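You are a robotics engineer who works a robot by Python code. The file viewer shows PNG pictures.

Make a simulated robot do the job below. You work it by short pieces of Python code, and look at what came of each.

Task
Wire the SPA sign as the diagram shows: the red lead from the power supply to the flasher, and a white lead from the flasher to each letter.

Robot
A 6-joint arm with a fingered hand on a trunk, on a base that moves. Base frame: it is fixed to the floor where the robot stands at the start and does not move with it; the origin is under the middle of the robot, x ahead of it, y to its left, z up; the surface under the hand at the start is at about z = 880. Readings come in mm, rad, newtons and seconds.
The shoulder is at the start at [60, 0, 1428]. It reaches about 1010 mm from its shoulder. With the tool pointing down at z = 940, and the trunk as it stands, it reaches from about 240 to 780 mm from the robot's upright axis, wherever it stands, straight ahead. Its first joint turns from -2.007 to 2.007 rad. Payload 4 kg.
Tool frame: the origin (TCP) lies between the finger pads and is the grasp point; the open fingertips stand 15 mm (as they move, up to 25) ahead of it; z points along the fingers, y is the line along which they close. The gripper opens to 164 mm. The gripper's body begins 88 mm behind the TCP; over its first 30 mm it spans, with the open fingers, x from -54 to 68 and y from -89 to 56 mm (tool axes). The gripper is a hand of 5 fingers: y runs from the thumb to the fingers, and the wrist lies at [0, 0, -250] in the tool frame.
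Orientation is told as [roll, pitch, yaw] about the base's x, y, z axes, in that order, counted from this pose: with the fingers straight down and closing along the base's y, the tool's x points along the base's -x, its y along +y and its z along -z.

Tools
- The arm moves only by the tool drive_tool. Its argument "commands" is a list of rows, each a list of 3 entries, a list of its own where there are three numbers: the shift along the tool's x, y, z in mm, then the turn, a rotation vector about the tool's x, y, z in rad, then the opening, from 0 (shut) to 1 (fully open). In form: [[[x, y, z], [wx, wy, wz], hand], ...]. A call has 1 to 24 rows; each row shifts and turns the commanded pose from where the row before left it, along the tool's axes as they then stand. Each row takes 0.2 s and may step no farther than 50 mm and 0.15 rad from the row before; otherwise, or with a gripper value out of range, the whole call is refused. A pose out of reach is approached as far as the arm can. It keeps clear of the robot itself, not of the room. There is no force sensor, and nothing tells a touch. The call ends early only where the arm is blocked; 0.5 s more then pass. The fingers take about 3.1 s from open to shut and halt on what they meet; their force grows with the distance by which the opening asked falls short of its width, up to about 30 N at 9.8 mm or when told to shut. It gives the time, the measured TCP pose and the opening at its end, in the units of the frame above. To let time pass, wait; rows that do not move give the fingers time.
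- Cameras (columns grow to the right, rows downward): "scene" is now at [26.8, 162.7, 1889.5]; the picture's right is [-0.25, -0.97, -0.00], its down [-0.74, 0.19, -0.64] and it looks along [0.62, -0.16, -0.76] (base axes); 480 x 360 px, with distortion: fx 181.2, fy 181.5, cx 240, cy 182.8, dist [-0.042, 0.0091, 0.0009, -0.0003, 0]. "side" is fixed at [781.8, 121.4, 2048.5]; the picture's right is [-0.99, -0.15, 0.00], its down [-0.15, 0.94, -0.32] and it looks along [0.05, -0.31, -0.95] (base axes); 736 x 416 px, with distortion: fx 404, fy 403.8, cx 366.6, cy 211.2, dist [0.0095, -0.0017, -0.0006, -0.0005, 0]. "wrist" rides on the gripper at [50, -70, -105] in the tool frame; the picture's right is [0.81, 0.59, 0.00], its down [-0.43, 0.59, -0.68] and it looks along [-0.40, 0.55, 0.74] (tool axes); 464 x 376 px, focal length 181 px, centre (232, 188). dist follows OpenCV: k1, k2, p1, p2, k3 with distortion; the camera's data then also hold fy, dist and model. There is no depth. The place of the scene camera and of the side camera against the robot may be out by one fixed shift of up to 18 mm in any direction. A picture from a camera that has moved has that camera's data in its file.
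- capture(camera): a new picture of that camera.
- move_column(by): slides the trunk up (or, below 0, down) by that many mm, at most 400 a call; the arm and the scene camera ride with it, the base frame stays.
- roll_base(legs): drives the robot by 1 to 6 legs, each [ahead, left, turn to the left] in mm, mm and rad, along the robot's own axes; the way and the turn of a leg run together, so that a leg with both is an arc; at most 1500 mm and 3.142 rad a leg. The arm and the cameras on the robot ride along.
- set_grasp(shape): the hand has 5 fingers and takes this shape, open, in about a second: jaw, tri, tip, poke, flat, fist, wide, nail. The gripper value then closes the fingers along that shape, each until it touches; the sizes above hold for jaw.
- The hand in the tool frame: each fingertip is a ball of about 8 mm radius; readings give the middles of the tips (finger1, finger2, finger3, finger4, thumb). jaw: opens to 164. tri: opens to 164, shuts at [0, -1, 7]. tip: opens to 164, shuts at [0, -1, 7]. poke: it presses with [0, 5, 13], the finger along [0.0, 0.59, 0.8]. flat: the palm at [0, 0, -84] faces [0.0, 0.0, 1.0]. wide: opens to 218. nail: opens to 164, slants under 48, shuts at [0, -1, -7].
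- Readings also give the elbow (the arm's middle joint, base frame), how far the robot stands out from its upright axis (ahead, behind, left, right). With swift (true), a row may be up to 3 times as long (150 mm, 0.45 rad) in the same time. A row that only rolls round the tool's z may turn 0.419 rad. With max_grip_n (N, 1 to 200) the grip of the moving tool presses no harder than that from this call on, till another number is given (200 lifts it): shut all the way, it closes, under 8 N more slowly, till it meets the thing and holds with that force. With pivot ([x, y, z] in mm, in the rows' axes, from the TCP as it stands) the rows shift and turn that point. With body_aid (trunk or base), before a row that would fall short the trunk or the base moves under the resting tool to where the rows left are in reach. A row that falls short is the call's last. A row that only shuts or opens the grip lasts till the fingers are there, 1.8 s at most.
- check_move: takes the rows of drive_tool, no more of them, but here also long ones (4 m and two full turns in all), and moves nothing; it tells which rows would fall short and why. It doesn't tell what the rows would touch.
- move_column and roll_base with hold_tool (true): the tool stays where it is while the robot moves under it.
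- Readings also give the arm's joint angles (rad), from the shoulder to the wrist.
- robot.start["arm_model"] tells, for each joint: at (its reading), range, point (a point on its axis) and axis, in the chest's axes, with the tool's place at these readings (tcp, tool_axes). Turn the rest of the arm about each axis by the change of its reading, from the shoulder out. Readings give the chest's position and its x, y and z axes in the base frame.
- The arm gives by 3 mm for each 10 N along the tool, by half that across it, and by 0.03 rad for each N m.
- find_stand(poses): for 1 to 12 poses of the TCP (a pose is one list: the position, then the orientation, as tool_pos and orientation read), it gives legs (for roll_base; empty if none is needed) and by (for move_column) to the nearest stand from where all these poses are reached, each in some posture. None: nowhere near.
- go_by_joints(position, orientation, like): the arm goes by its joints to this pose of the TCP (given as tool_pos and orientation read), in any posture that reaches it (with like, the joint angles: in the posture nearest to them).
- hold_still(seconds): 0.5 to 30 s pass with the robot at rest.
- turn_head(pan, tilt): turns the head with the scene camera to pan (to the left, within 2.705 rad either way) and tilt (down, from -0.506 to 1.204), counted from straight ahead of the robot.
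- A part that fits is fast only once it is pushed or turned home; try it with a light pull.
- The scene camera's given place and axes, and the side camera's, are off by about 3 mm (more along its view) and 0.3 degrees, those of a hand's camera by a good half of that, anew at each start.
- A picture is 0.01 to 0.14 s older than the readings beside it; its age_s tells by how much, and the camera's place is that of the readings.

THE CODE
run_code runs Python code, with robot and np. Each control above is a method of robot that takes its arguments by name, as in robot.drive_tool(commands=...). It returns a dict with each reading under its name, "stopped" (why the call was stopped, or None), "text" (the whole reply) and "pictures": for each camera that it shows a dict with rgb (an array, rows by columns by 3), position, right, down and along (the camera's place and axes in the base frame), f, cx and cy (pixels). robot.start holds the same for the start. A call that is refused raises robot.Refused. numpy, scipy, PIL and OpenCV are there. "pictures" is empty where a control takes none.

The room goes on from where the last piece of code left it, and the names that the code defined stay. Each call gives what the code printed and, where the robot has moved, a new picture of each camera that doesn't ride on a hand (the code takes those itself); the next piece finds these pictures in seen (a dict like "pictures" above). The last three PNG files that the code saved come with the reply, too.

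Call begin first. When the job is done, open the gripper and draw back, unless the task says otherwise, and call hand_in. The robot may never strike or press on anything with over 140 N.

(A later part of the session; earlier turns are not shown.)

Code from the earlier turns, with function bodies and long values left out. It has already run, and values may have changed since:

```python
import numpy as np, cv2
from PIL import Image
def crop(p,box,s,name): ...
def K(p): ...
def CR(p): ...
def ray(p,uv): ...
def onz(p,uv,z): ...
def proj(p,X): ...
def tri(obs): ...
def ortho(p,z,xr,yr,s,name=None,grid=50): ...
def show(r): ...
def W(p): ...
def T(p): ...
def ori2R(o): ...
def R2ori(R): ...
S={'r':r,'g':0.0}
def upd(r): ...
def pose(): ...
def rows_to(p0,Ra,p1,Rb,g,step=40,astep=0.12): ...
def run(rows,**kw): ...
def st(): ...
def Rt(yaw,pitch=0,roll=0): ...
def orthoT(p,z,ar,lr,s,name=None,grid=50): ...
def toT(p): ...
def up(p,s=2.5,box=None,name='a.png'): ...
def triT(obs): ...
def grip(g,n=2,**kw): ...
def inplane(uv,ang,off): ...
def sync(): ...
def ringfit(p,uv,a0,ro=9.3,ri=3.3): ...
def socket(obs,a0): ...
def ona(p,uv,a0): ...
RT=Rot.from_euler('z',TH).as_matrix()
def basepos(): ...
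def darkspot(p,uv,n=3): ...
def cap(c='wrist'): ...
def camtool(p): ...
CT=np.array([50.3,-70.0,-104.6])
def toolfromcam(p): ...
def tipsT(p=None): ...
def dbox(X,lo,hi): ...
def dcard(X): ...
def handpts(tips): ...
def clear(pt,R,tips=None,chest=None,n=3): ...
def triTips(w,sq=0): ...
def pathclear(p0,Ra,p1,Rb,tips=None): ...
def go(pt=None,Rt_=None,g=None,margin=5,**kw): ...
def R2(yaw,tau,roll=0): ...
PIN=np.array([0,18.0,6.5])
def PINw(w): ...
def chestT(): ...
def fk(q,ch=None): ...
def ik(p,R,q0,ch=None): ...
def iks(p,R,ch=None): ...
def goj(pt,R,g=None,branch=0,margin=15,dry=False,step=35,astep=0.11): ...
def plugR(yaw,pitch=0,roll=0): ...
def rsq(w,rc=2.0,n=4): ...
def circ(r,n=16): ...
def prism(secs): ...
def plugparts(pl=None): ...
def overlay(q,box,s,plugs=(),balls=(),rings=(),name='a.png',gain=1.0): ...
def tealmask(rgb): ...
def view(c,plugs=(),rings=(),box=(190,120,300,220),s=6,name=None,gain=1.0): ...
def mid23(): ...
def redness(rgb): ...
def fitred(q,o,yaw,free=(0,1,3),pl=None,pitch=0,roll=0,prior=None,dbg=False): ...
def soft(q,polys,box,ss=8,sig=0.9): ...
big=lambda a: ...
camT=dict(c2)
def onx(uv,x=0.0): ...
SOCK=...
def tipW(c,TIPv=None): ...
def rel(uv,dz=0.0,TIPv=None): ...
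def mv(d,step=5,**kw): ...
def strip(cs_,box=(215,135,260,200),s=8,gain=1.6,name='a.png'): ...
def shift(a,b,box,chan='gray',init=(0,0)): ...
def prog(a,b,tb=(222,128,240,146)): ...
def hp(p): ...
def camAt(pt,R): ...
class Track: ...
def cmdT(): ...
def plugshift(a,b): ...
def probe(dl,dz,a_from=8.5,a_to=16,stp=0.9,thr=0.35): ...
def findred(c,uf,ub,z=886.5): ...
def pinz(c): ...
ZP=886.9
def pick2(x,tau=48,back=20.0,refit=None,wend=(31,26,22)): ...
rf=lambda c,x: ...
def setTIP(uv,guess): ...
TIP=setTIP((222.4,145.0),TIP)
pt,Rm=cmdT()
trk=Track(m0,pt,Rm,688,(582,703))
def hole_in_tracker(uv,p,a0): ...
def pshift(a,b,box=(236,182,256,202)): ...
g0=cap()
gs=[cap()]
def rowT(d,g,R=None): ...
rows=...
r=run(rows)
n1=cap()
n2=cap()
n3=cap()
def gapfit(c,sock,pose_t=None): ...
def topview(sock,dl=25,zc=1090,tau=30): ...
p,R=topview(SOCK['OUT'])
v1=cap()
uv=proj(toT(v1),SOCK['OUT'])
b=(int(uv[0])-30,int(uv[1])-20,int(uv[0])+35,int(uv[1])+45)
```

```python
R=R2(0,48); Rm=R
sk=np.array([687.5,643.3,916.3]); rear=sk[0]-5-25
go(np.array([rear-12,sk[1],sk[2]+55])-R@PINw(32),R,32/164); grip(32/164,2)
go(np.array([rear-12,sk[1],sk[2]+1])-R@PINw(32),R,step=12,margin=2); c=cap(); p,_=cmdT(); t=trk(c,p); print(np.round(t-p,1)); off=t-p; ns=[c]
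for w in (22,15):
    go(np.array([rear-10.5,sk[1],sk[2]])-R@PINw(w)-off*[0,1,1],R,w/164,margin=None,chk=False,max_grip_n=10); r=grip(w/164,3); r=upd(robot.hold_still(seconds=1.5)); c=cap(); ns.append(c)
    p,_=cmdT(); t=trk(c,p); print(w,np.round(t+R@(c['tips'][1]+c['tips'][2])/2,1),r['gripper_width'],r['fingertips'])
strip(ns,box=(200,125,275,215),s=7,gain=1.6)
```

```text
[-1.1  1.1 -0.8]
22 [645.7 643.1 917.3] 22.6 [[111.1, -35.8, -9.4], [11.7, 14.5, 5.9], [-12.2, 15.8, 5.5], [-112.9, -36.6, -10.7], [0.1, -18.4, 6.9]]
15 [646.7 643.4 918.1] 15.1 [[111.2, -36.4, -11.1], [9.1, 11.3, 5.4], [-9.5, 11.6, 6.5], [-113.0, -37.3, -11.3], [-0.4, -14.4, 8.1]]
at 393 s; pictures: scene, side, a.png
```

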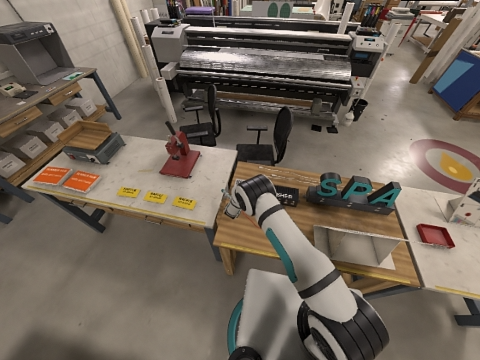

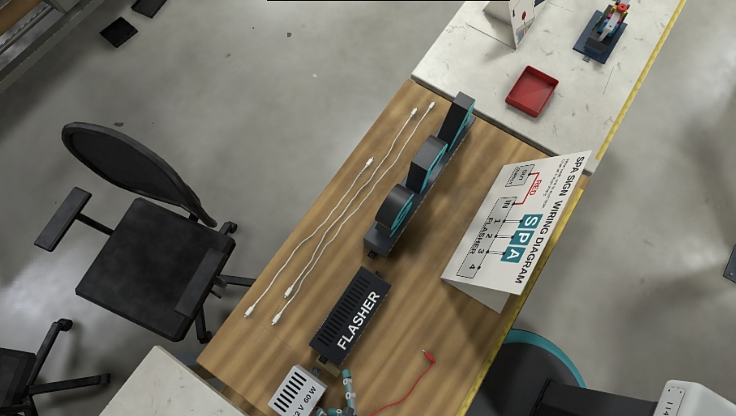

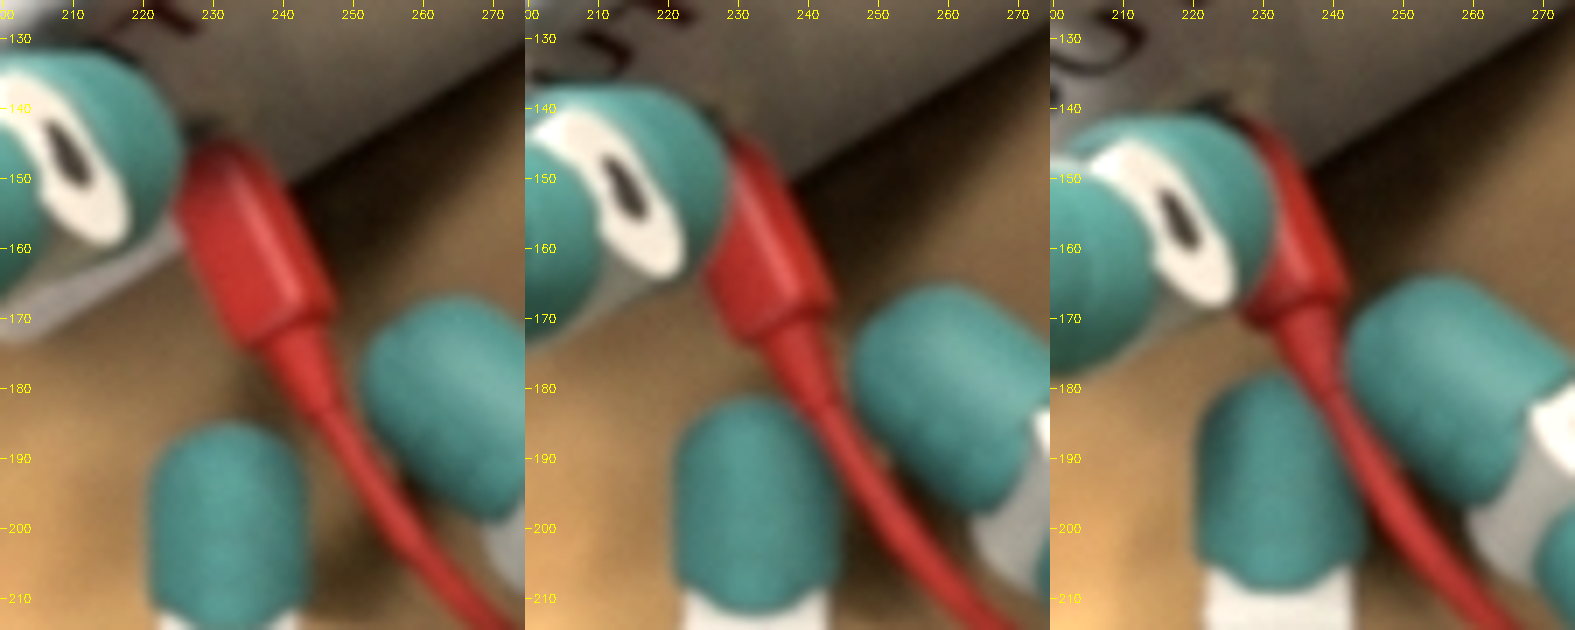

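```python
def mvq(d):
    "small move without the deviation guard"
    r=run([rowT(d,S['g'])]); return r
ps_=[ns[-1]]; t=trk(ns[-1],cmdT()[0]); lag0=(cmdT()[0]-t)[0]
mvq([1.5,0,-1.0])
for i in range(14):
    r=mvq([1.5,0,0]); c=cap(); ps_.append(c); p,_=cmdT(); t=trk(c,T(toolfromcam(c)[0])+off*[1,1,1]); lag=(p-t)[0]-lag0
    print(np.round(t+R@PINw(15),1),'lag',round(lag,1),c['tips'][[1,2]].tolist())
    if lag>8.5 or (t+R@PINw(15))[0]>661 or r['stopped']: break
strip([ps_[len(ps_)//2],ps_[-3],ps_[-2],ps_[-1]],box=(205,130,260,200),s=7,gain=1.6)
```

```text
[647.8 643.6 916.1] lag 1.4 [[9.4, 12.9, 6.5], [-8.6, 12.3, 5.7]]
[649.5 643.  915.4] lag 1.2 [[9.4, 12.9, 6.5], [-9.1, 13.4, 6.9]]
[650.1 643.  915.4] lag 2.1 [[8.9, 13.0, 6.0], [-9.2, 11.8, 5.4]]
[651.4 642.4 915.3] lag 2.3 [[8.9, 12.9, 6.6], [-8.3, 13.5, 6.0]]
[652.  642.6 915.1] lag 3.2 [[8.9, 12.9, 6.6], [-8.3, 13.5, 6.0]]
[653.  642.5 914.8] lag 3.8 [[8.9, 12.9, 6.6], [-8.8, 13.6, 6.7]]
[653.8 643.3 914.7] lag 4.4 [[9.5, 12.9, 6.0], [-8.8, 13.6, 6.7]]
[655.8 642.7 914.3] lag 3.9 [[9.2, 12.7, 5.7], [-8.9, 13.3, 7.1]]
[656.8 643.  914.3] lag 4.4 [[9.2, 12.7, 5.7], [-9.9, 13.0, 7.7]]
[657.4 642.3 914.1] lag 5.3 [[9.3, 13.2, 7.1], [-9.9, 13.0, 7.7]]
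[657.7 642.8 914.2] lag 6.5 [[9.3, 13.2, 7.1], [-9.9, 13.7, 7.3]]
[658.3 643.3 913.5] lag 7.4 [[9.3, 13.2, 7.1], [-10.1, 13.8, 6.7]]
[658.4 643.3 913.2] lag 8.8 [[9.0, 13.1, 6.2], [-10.1, 13.8, 6.7]]
at 401 s; pictures: scene, side, a.png
```

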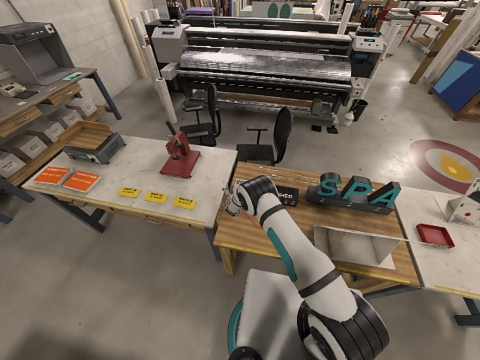

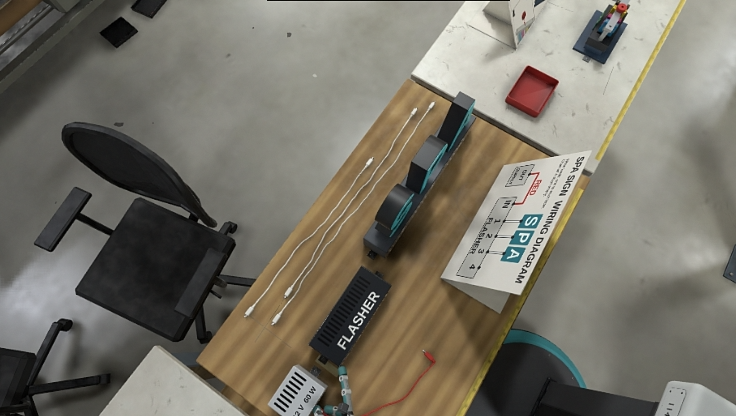

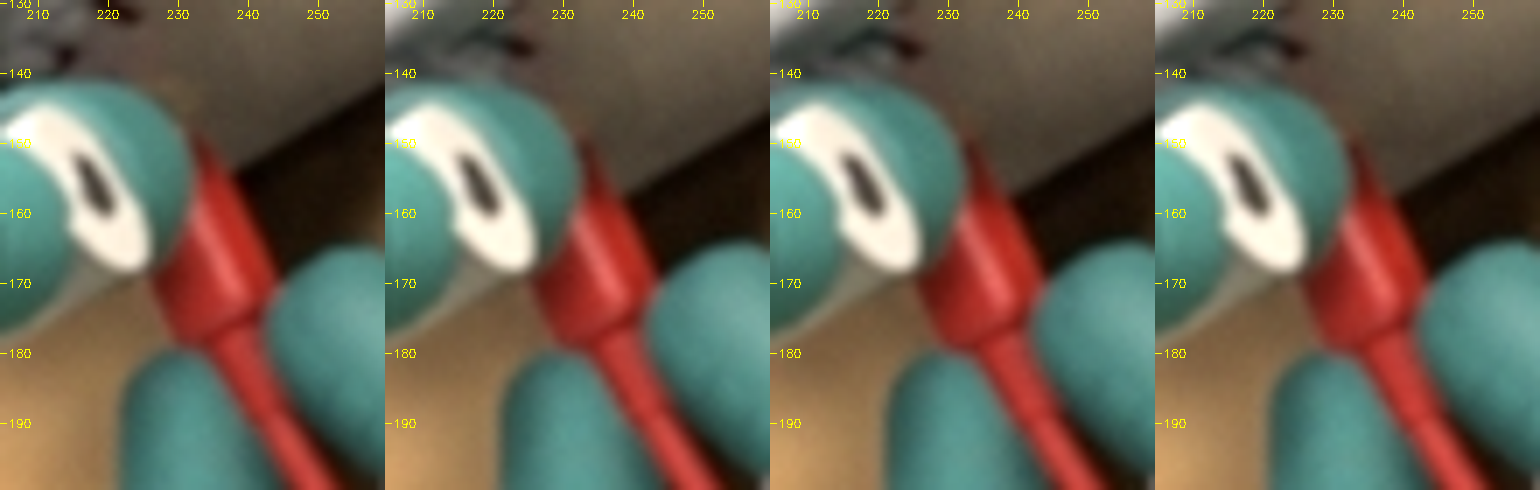

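```python
mvq([-4,0,0]); mvq([-4.5,0,0])
rows=[rowT([-1,0,2],28/164),rowT([-3,0,3],28/164),rowT([-3,0,2],28/164),rowT([0,0,0],28/164)]
r=run(rows); print(r['gripper_width']); mv([-8,0,20],step=8); n2=cap()
p,Rv=topview(SOCK['OUT']); mv([0,0,25],step=10); go(p,Rv,60/164); grip(60/164,2); v2=cap()
Image.fromarray(np.hstack([up(dict(rgb=np.clip(v['rgb']*1.5,0,255).astype('u1')),10,b,None) for v in (v1,v2)])).save('a.png')
```

```text
28.0
at 407 s; pictures: scene, side, a.png
```

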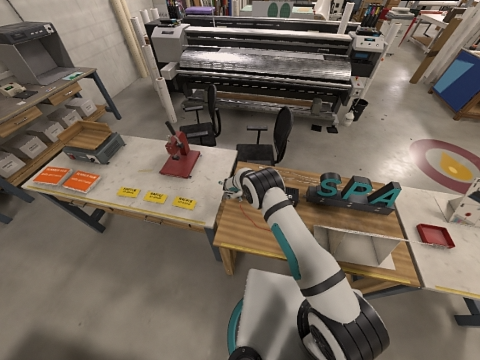

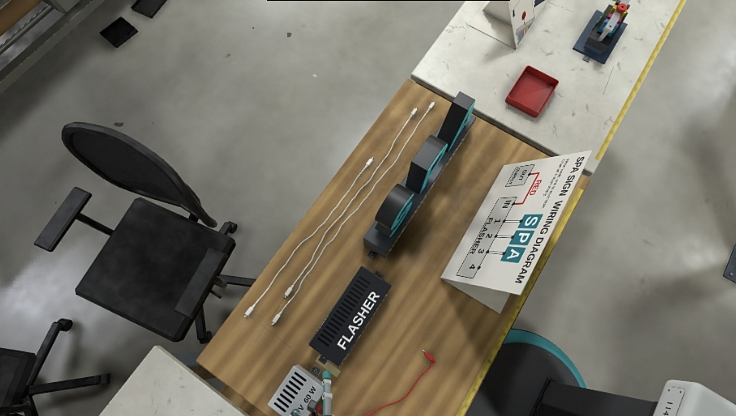

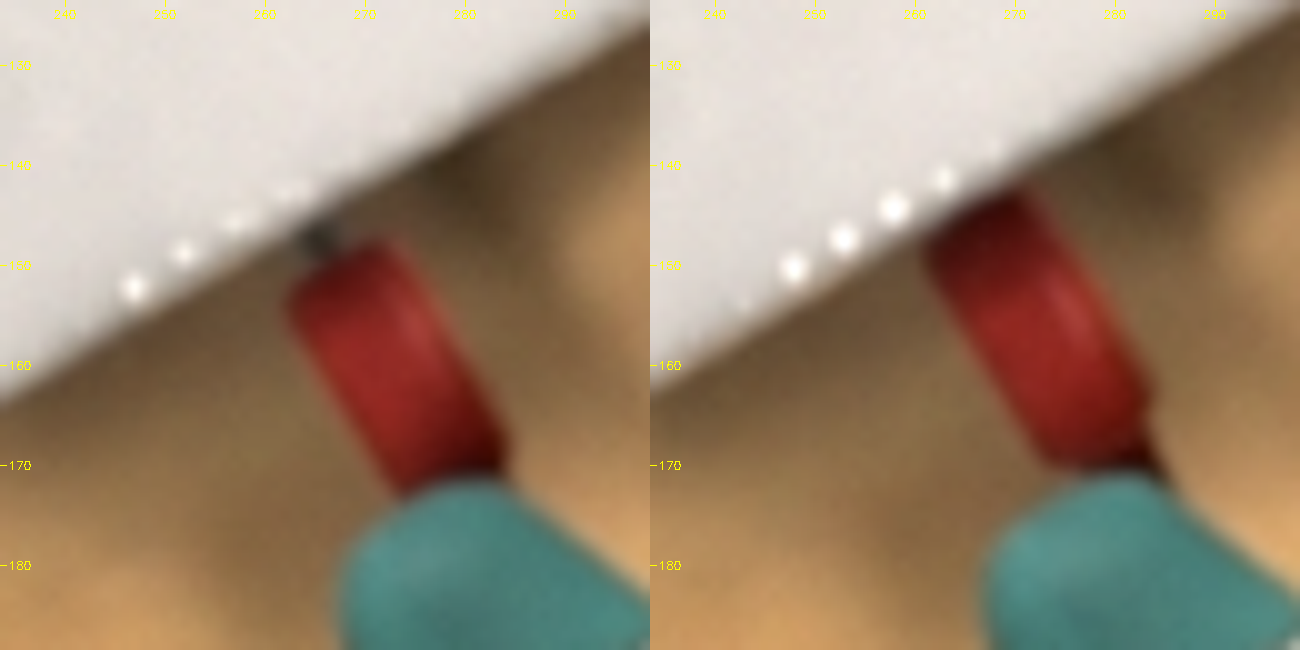

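```python
R=R2(0,48)
go(np.array([560,560,1020.])-R@PINw(38),R,38/164)
sd2=cap('side'); orthoT(sd2,886,(340,800),(150,750),2,'a.png')
for yw in (-45,-30,0):
    Rr=R2(yw,49); print(yw,iks(np.array([520,380,889.])-Rr@PIN,Rr))
```

```text
-45 [(0.56, array([-0.566,  1.329,  0.   ,  1.801, -1.78 ,  0.852, -0.011])), (-0.13, array([-0.566,  1.329,  0.   ,  1.801,  1.362, -0.852,  3.13 ]))]
-30 [(0.51, array([-0.52 ,  1.323,  0.   ,  1.916, -2.165,  0.906,  0.11 ])), (-0.03, array([-0.52 ,  1.323,  0.   ,  1.916,  0.976, -0.906, -3.031]))]
0 [(-0.03, array([-0.29 ,  1.336,  0.   ,  2.049, -2.895,  1.092,  0.082])), (-0.06, array([-0.29 ,  1.336,  0.   ,  2.049,  0.247, -1.092, -3.06 ]))]
at 409 s; pictures: scene, side, a.png
```

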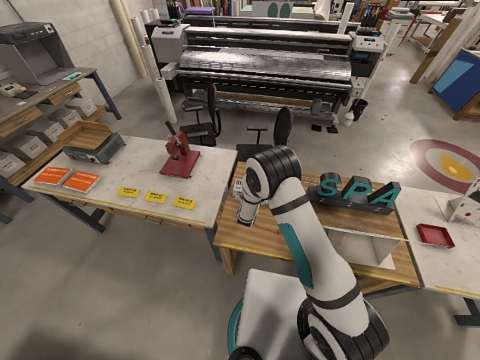

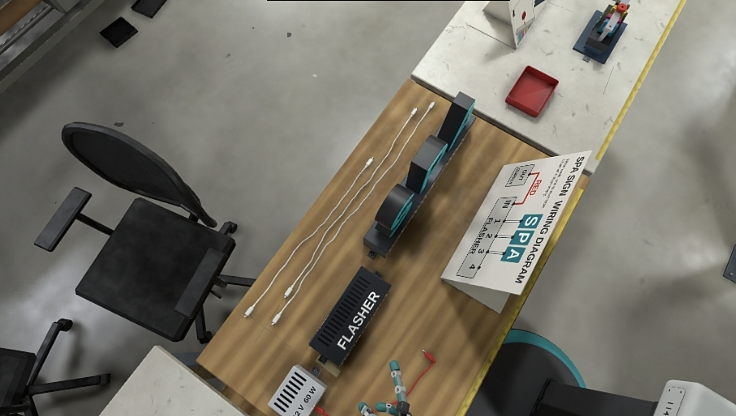

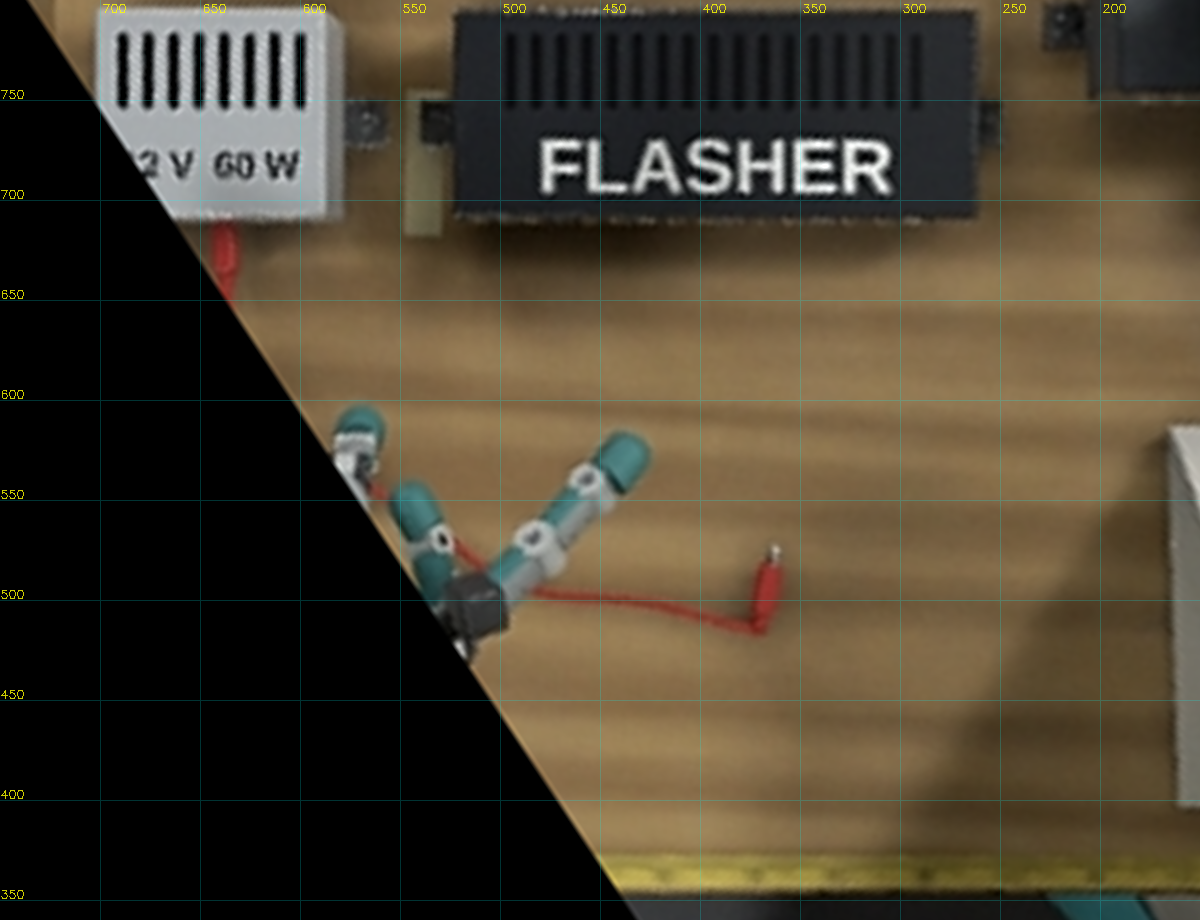

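```python
R=R2(-11,35); p=np.array([495,370,925.])-R@PINw(38); print(iks(p,R))
goj(p+[0,0,40],R); go(p,R); c=cap(); up(c,6,(180,110,330,250),'a.png')
```

```text
[(0.15, array([-0.306,  1.1  ,  0.   ,  2.154, -2.71 ,  0.713,  0.087])), (-0.05, array([-0.306,  1.1  ,  0.   ,  2.154,  0.432, -0.713, -3.054]))]
joint path 7 rows; least gap (73.9, 'card', 'f1tip') q [-0.31  0.98  0.    2.23 -2.69  0.67  0.06]
at 411 s; pictures: scene, side, a.png
```

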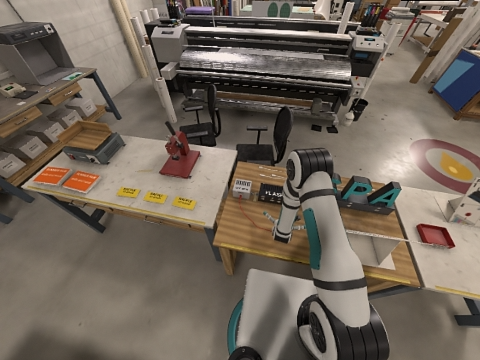

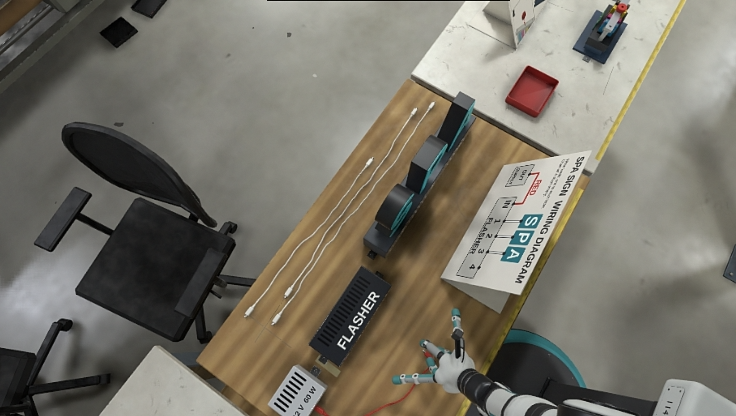

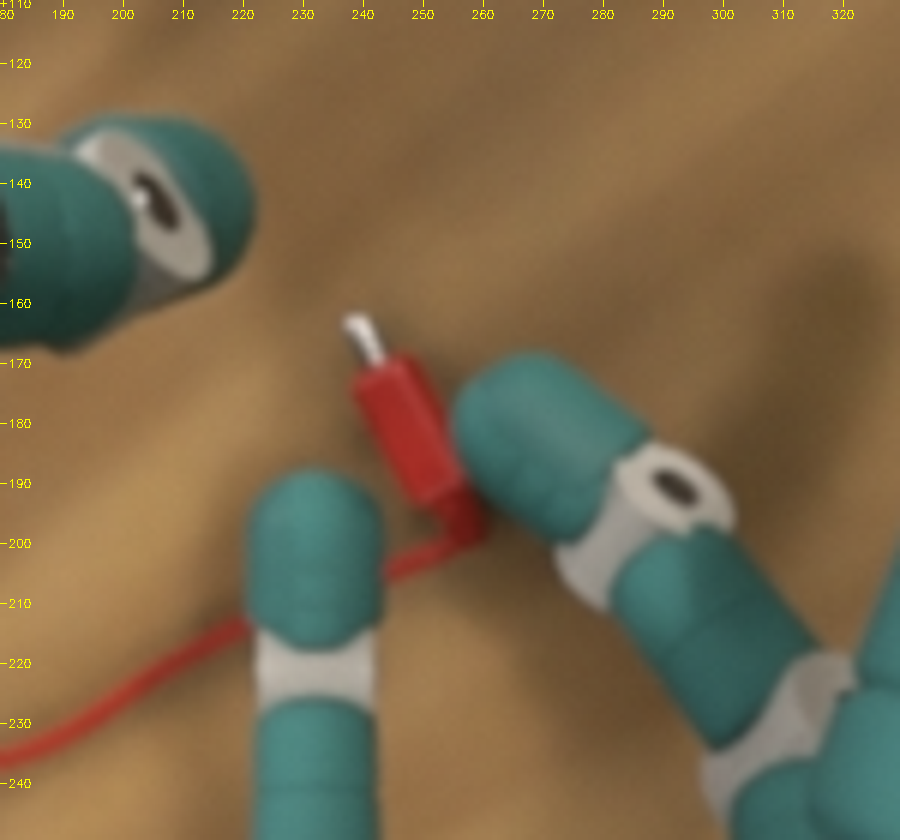

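```python
x=findred(c,(243.5,171.5),(252,191),ZP)
ks=pick2(x,tau=33,back=13,refit=rf,wend=(31,25))
r=grip(0,3,max_grip_n=6); print(r['gripper_width'],r['fingertips'])
mv([0,0,12],step=6); ks.append(cap())
R=R2(0,33); PINs=np.array([0,10,5.5])
go(np.array([500,470,905.])-R@PINs,R,step=12)
go(np.array([600,480,900.])-R@PINs,R,step=12); ks.append(cap())
up(ks[-1],2.2,None,'a.png')
```

```text
plug [512.6 371.5 886.9 -15.2   0.    0. ] 54.6
refit [513.9 371.8 886.9 -14.3   0.    0. ]
[501.3 375.  889.5] [500.7 374.7 890.3]
31 [501.  374.7 889. ] 29.6 [[110.7, -35.2, -9.1], [13.7, 18.4, 6.6], [-14.3, 19.3, 7.4], [-112.9, -36.6, -11.4], [-0.2, -23.0, 6.3]]
25 [498.8 375.3 889.2] 24.5 [[113.5, -37.3, -10.9], [13.2, 17.8, 6.1], [-13.2, 18.5, 7.4], [-111.9, -37.0, -11.2], [-0.4, -19.7, 6.5]]
4.6 [[97.9, -31.1, 1.3], [11.3, 13.1, 5.5], [-12.6, 13.4, 6.5], [-99.1, -31.9, 0.9], [-0.9, 3.2, 4.5]]
at 424 s; pictures: scene, side, a.png
```

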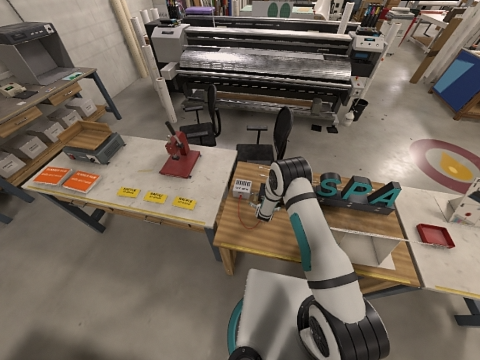

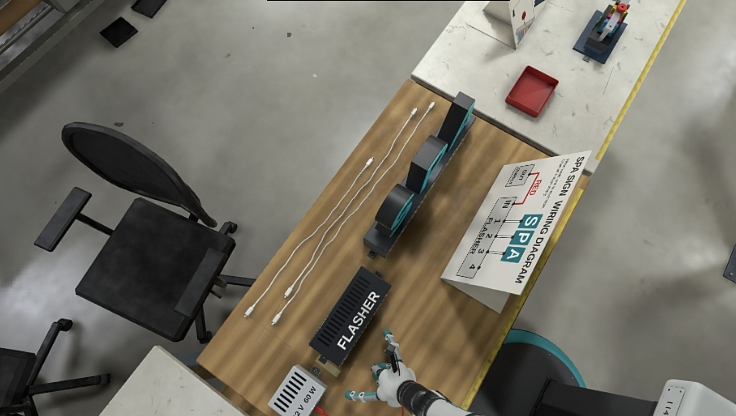

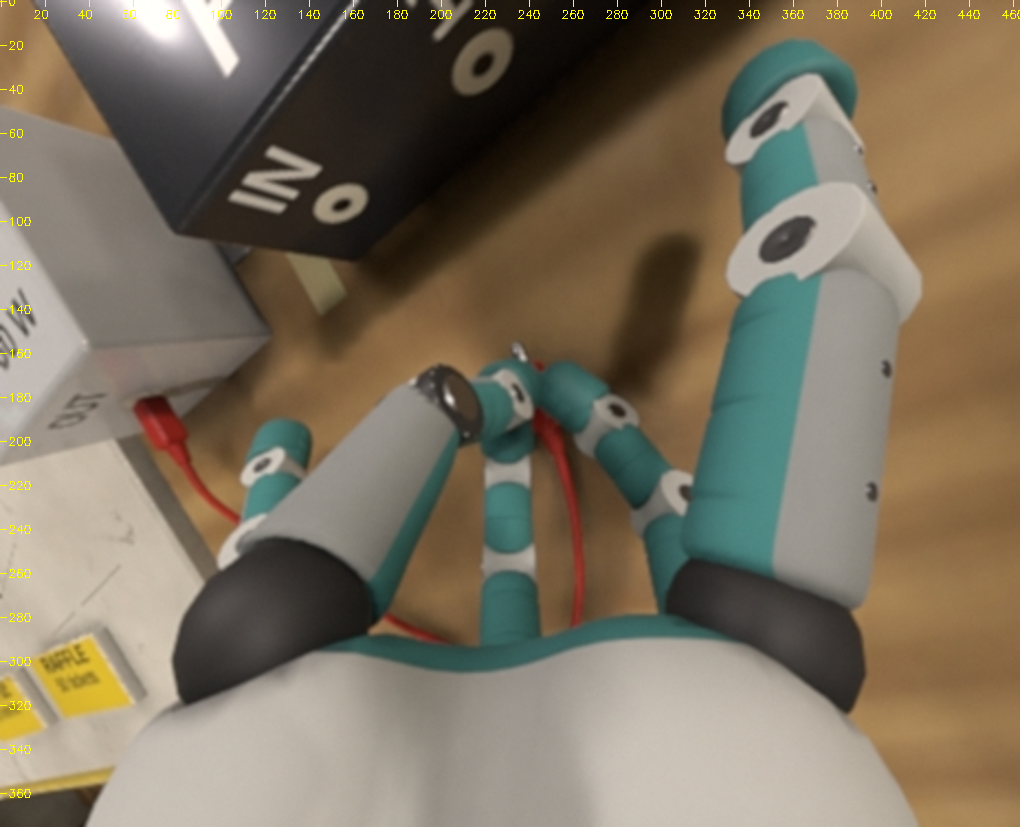

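```python
def putdown(pin,R,v0=None):
    tips=np.array(S['r']['fingertips']); v=(tips[1]+tips[2])/2
    go(np.array([pin[0],pin[1],893.])-R@v,R,step=8,margin=None); go(np.array([pin[0],pin[1],890.])-R@v,R,margin=None)
    go(np.array([pin[0],pin[1],890.5])-R@PINw(28),R,28/164,margin=None,chk=False,step=3); grip(28/164,2)
    go(np.array([pin[0],pin[1],891.5])-R@PINw(38),R,38/164,margin=None,chk=False,step=3); grip(38/164,2)
    mv([0,0,20],step=10)
putdown([600,480],R)
R=R2(0,50); go(np.array([585,480,915.])-R@PINw(38),R); c=cap()
x,e=fitred(toT(c),[613,480,ZP],0); print(x,e); view(c,[(x[:3],plugR(*x[3:]))],box=(200,125,290,225),s=8,name='b.png')
ks=pick2(x,tau=50,back=22,refit=rf); k_tab=ks[-1]
strip(ks,box=(215,140,270,205),s=7,gain=1.3)
```

```text
[615.0939536  477.42063584 886.9         -5.71861518   0.           0.        ] 10.940606940799764
refit [613.8 478.4 886.9  -5.3   0.    0. ]
[591.9 480.5 889.5] [590.2 479.5 890.9]
31 [591.  479.2 889.8] 31.1 [[111.4, -36.7, -9.2], [14.4, 18.7, 7.3], [-13.3, 19.6, 6.7], [-111.2, -35.8, -9.3], [-0.1, -23.2, 6.1]]
26 [592.9 479.2 888.9] 25.9 [[112.7, -36.6, -10.2], [12.9, 16.3, 7.4], [-13.0, 16.1, 7.0], [-112.0, -35.7, -9.8], [0.2, -20.5, 7.7]]
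22 [592.  478.9 888.8] 21.9 [[112.4, -37.0, -10.7], [12.5, 15.9, 8.0], [-12.0, 16.0, 7.1], [-113.0, -37.0, -10.9], [0.4, -18.8, 6.9]]
at 438 s; pictures: scene, side, b.png, a.png
```

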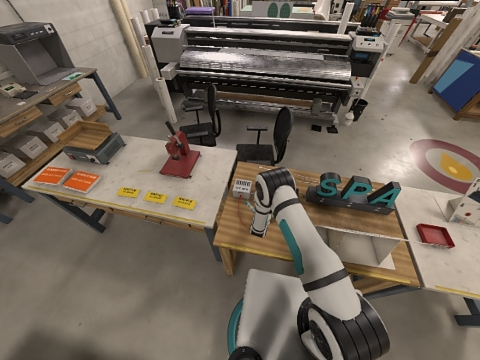

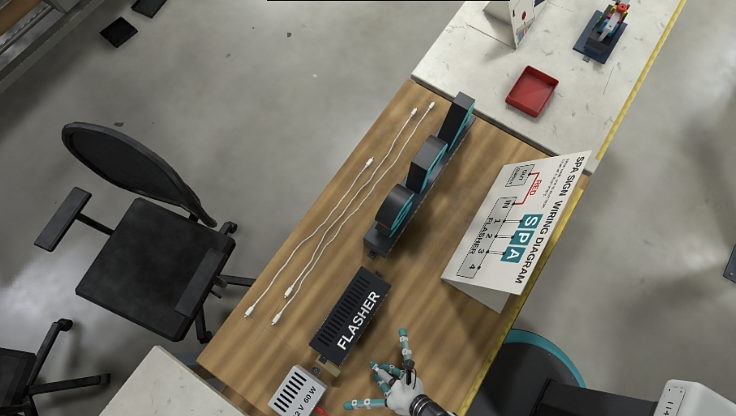

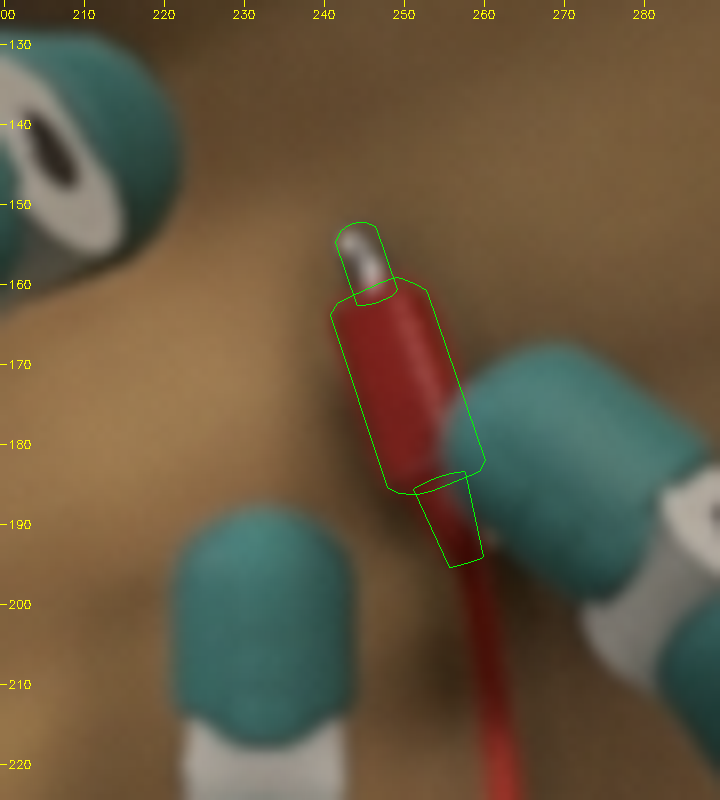

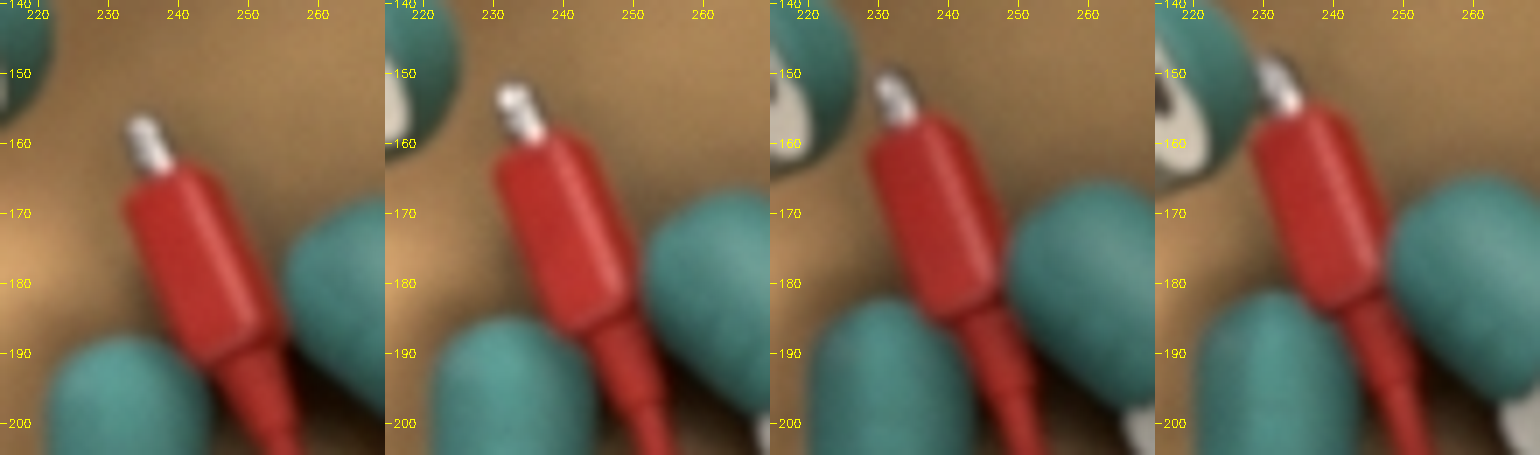

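```python
def inhand(c,x0,fit):
    xt=fit(c,x0); tp,tR=toolfromcam(c); Rp=plugR(*xt[3:]); o={}
    for nm_,s_ in (('tip',10.0),('front',0),('rear',-25)): o[nm_]=tR.T@(W(xt[:3]+Rp[:,0]*s_)-tp)
    v=(c['tips'][1]+c['tips'][2])/2; d=(o['front']-o['rear'])/25
    print('tip',np.round(o['tip'],1),'rear',np.round(o['rear'],1),'pinch ahead of rear %.1f'%((v-o['rear'])@d),'tip px',np.round(proj(camT,o['tip']),1)); o['pinch']=v; o['x']=xt
    return o
o=inhand(k_tab,x,rf)
R=RT.T@S['cR']; ax=plugR(o['x'][3])[:,0]; pin=T(S['cp'])+R@PINw(22)
go(pin+[0,0,1]-R@PINw(33),R,33/164,margin=None,chk=False); grip(33/164,2); c=cap(); x=rf(c,o['x']); print(x)
pin=x[:3]-ax*20.3; pin[2]=888.3
for w in (33,27,22):
    go(pin-R@PINw(w),R,w/164,margin=None,chk=False); grip(w/164,3)
k_tab=cap(); o=inhand(k_tab,x,rf)
up(k_tab,10,(215,138,265,205),'a.png');
```

```text
tip [ 2.  -4.9 36.3] rear [-0.1 17.6  9.6] pinch ahead of rear -0.5 tip px [231.  147.2]
[613.22100801 476.16664658 886.9         -9.54428623   0.           0.        ]
tip [ 1.7 -3.7 32.7] rear [ 0.5 18.8  6. ] pinch ahead of rear 2.1 tip px [231.5 150.5]
at 445 s; pictures: scene, side, a.png
```

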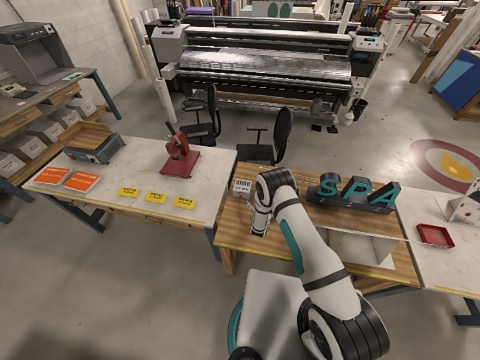

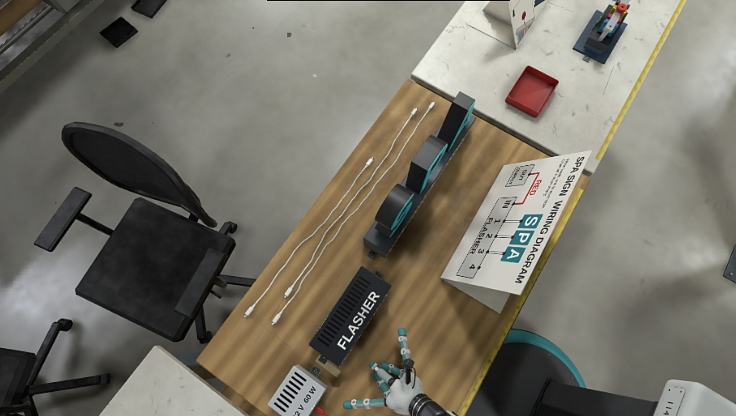

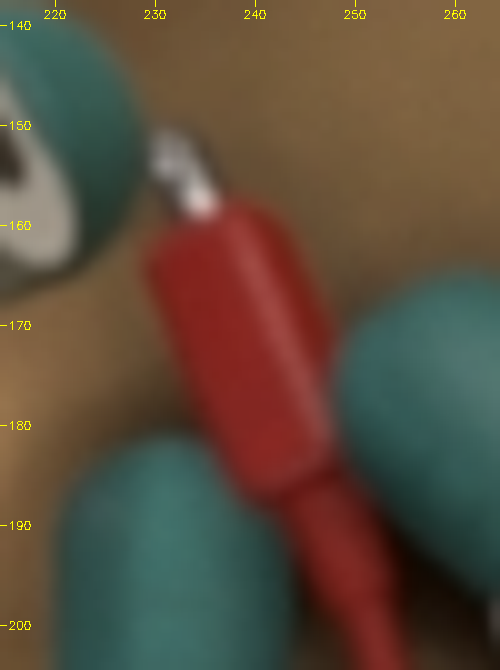

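```python
def firm():
    r=grip(19/164,3); mv([0,0,10],step=8); ks=[]
    for w in (16,13):
        r=grip(w/164,3,max_grip_n=30); r=upd(robot.hold_still(seconds=2.5)); print(w,r['gripper_width'],r['fingertips']); ks.append(cap())
    r=grip(10/164,3,max_grip_n=10); r=upd(robot.hold_still(seconds=2.0))
    r=grip(0,3,max_grip_n=10); r=upd(robot.hold_still(seconds=1.5)); print(r['gripper_width'],r['fingertips']); ks.append(cap())
    return ks
ks=firm()
strip([k_tab]+ks,box=(212,135,262,205),s=8,gain=1.3)
```

```text
16 16.5 [[113.0, -37.3, -10.9], [11.4, 13.5, 8.1], [-10.8, 14.0, 7.4], [-110.7, -35.7, -7.9], [0.3, -16.1, 6.4]]
13 12.9 [[113.2, -37.5, -11.2], [10.4, 11.6, 7.0], [-10.7, 12.2, 7.0], [-111.9, -36.7, -10.6], [-0.4, -13.7, 7.2]]
5.3 [[89.4, -28.9, 5.0], [11.8, 7.1, 6.3], [-10.7, 6.0, 6.0], [-89.4, -29.1, 4.7], [-0.3, -0.8, 2.2]]
at 460 s; pictures: scene, side, a.png
```

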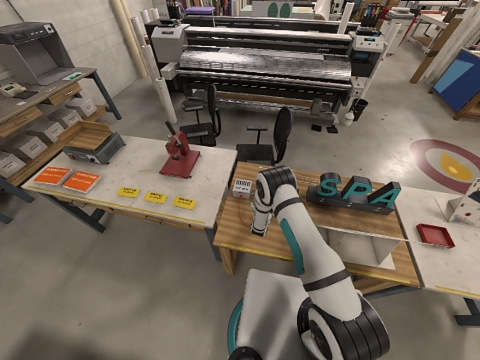

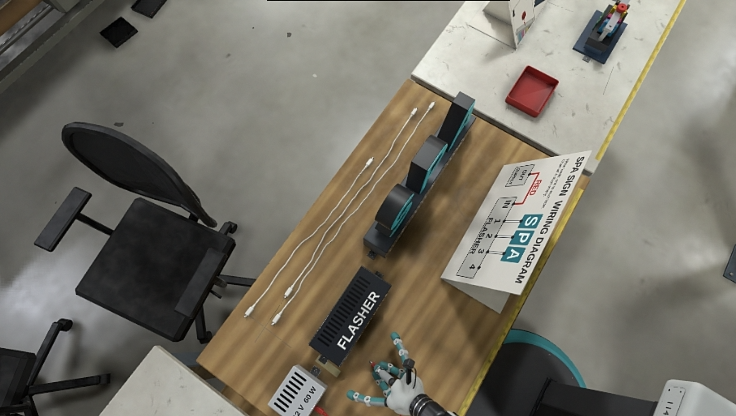

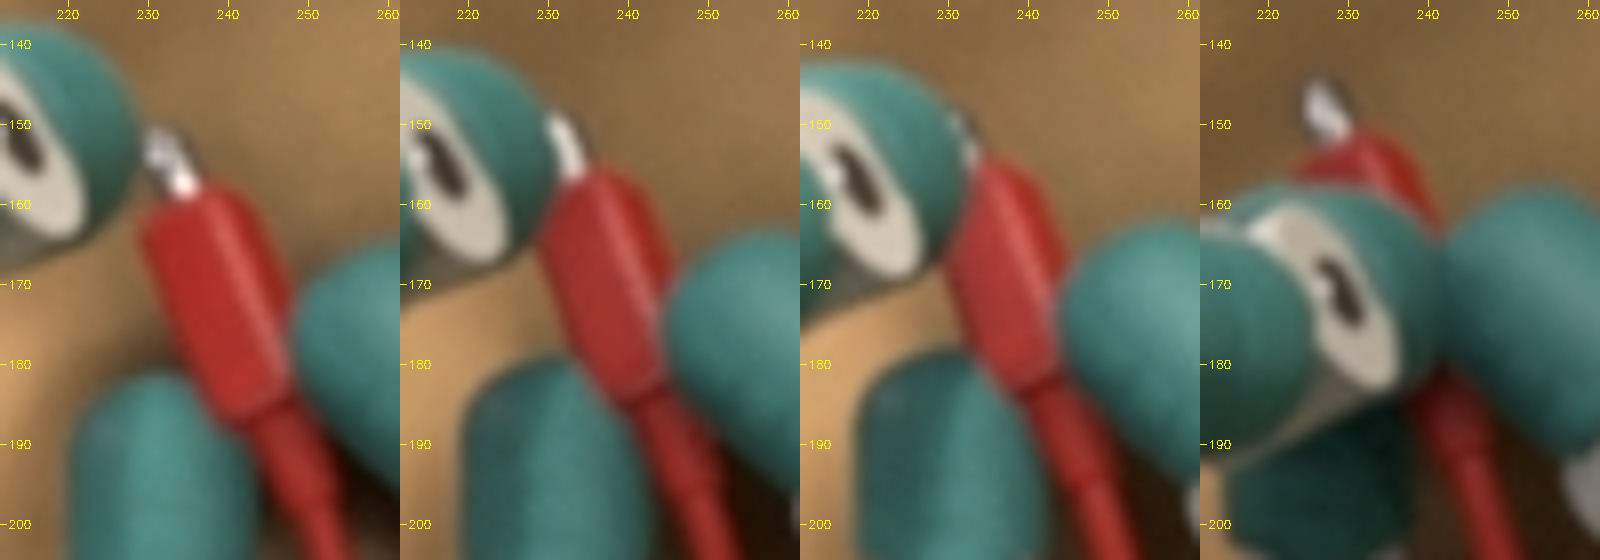

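```python
TIP=setTIP((225.8,145.2),np.array([2.0,-12.3,32.2])); print(TIP)
R=R2(1.5,50)
def prepose(name,R,gap=12):
    sk=SOCK[name]; print(clear(sk+[4,0,0]-R@TIP,R))
    go(sk+[-35,0,1]-R@TIP,R,step=10); go(sk+[-gap,0,0]-R@TIP,R,step=8); upd(robot.hold_still(seconds=0.5)); m=cap(); print(tipW(m),m['tips'].tolist())
    uv=proj(toT(m),sk); print('hole px',np.round(uv,1)); view(m,rings=[sk],box=(203,118,260,200),s=12,name='a.png',gain=1.6); return m
m0=prepose('IN',R)
```

```text
[  1.2538867  -11.20230392  31.45666295]
[(-6.2, 'flasher', 'f1tip'), (0.6, 'supply', 'f4tip'), (27.9, 'table', 'f2')]
[674.3 497.7 916.6] [[89.4, -28.9, 5.0], [11.8, 7.1, 6.3], [-10.7, 6.0, 6.0], [-89.4, -29.1, 4.7], [-0.1, -2.9, 3.4]]
hole px [219.7 132.8]
at 463 s; pictures: scene, side, a.png
```

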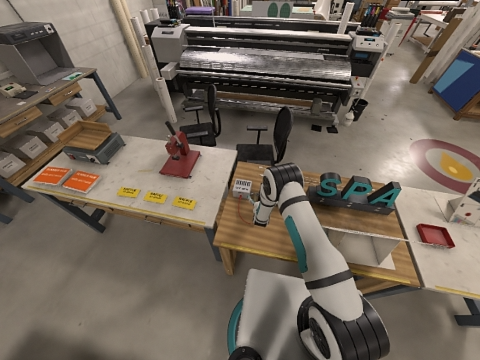

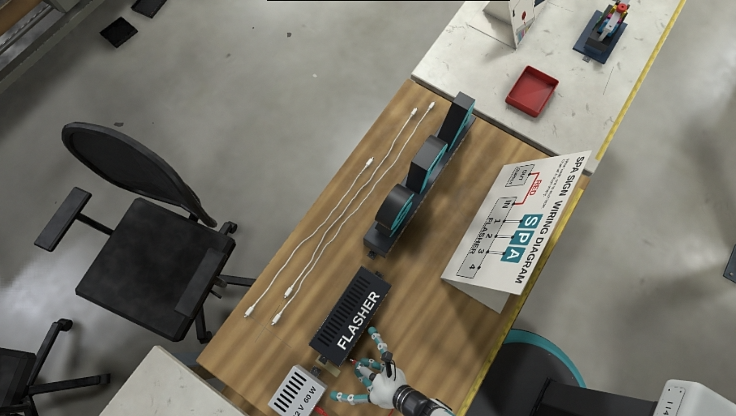

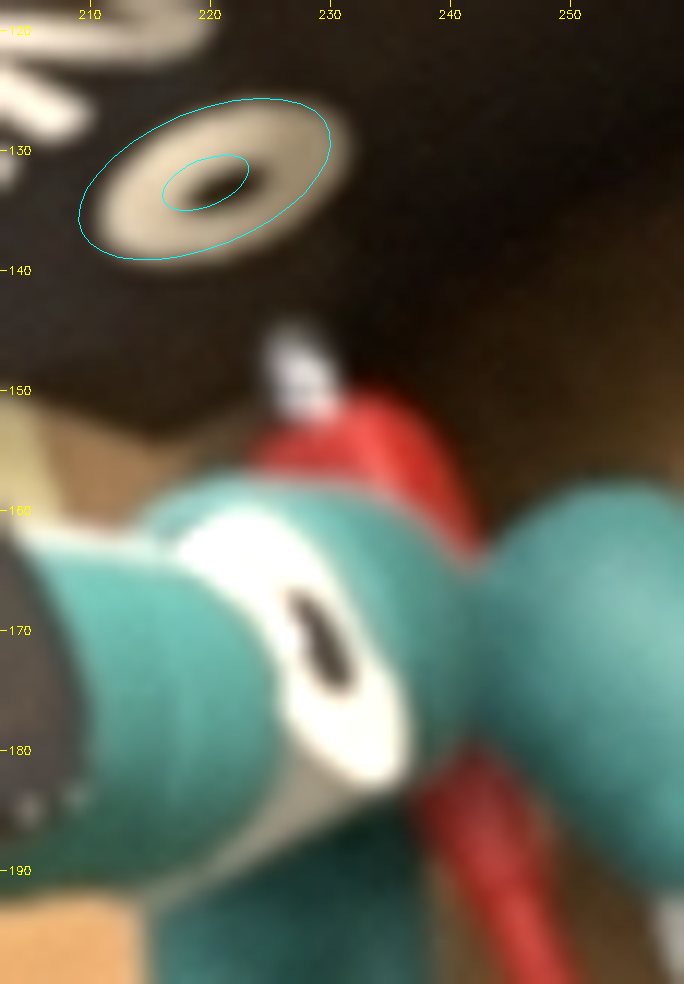

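```python
mv([-8,0,0]); ms=[cap()]
for w in (9,12.5):
    r=grip(w/164,3,max_grip_n=30); print(w,r['gripper_width'],r['fingertips'])
    for i in range(2):
        r=upd(robot.hold_still(seconds=2)); print('   ',r['gripper_width'],r['fingertips'])
    ms.append(cap())
    if r['fingertips'][0][0]>109: break
strip(ms,box=(205,118,262,205),s=8,gain=1.5)
```

```text
9 8.8 [[89.4, -28.9, 5.0], [12.7, 8.3, 6.8], [-12.9, 8.6, 7.6], [-89.4, -29.1, 4.7], [-0.6, -2.7, 3.1]]
    9.2 [[89.4, -28.9, 5.0], [12.7, 8.8, 6.7], [-13.1, 8.1, 6.2], [-89.4, -29.1, 4.7], [-0.6, -2.7, 3.1]]
    9.8 [[89.4, -28.9, 5.0], [13.4, 9.3, 6.6], [-11.9, 9.2, 6.7], [-89.4, -29.1, 4.7], [-0.6, -2.7, 3.1]]
12.5 12.8 [[89.4, -28.9, 5.0], [13.2, 10.3, 5.9], [-13.5, 10.8, 5.5], [-89.4, -29.1, 4.7], [0.5, -4.9, 3.0]]
    11.5 [[89.4, -28.9, 5.0], [14.7, 10.3, 6.6], [-12.9, 9.0, 5.7], [-89.4, -29.1, 4.7], [0.5, -4.9, 3.0]]
    11.5 [[89.4, -28.9, 5.0], [14.7, 10.3, 6.6], [-12.9, 9.0, 5.7], [-89.4, -29.1, 4.7], [0.5, -4.9, 3.0]]
at 474 s; pictures: scene, side, a.png
```

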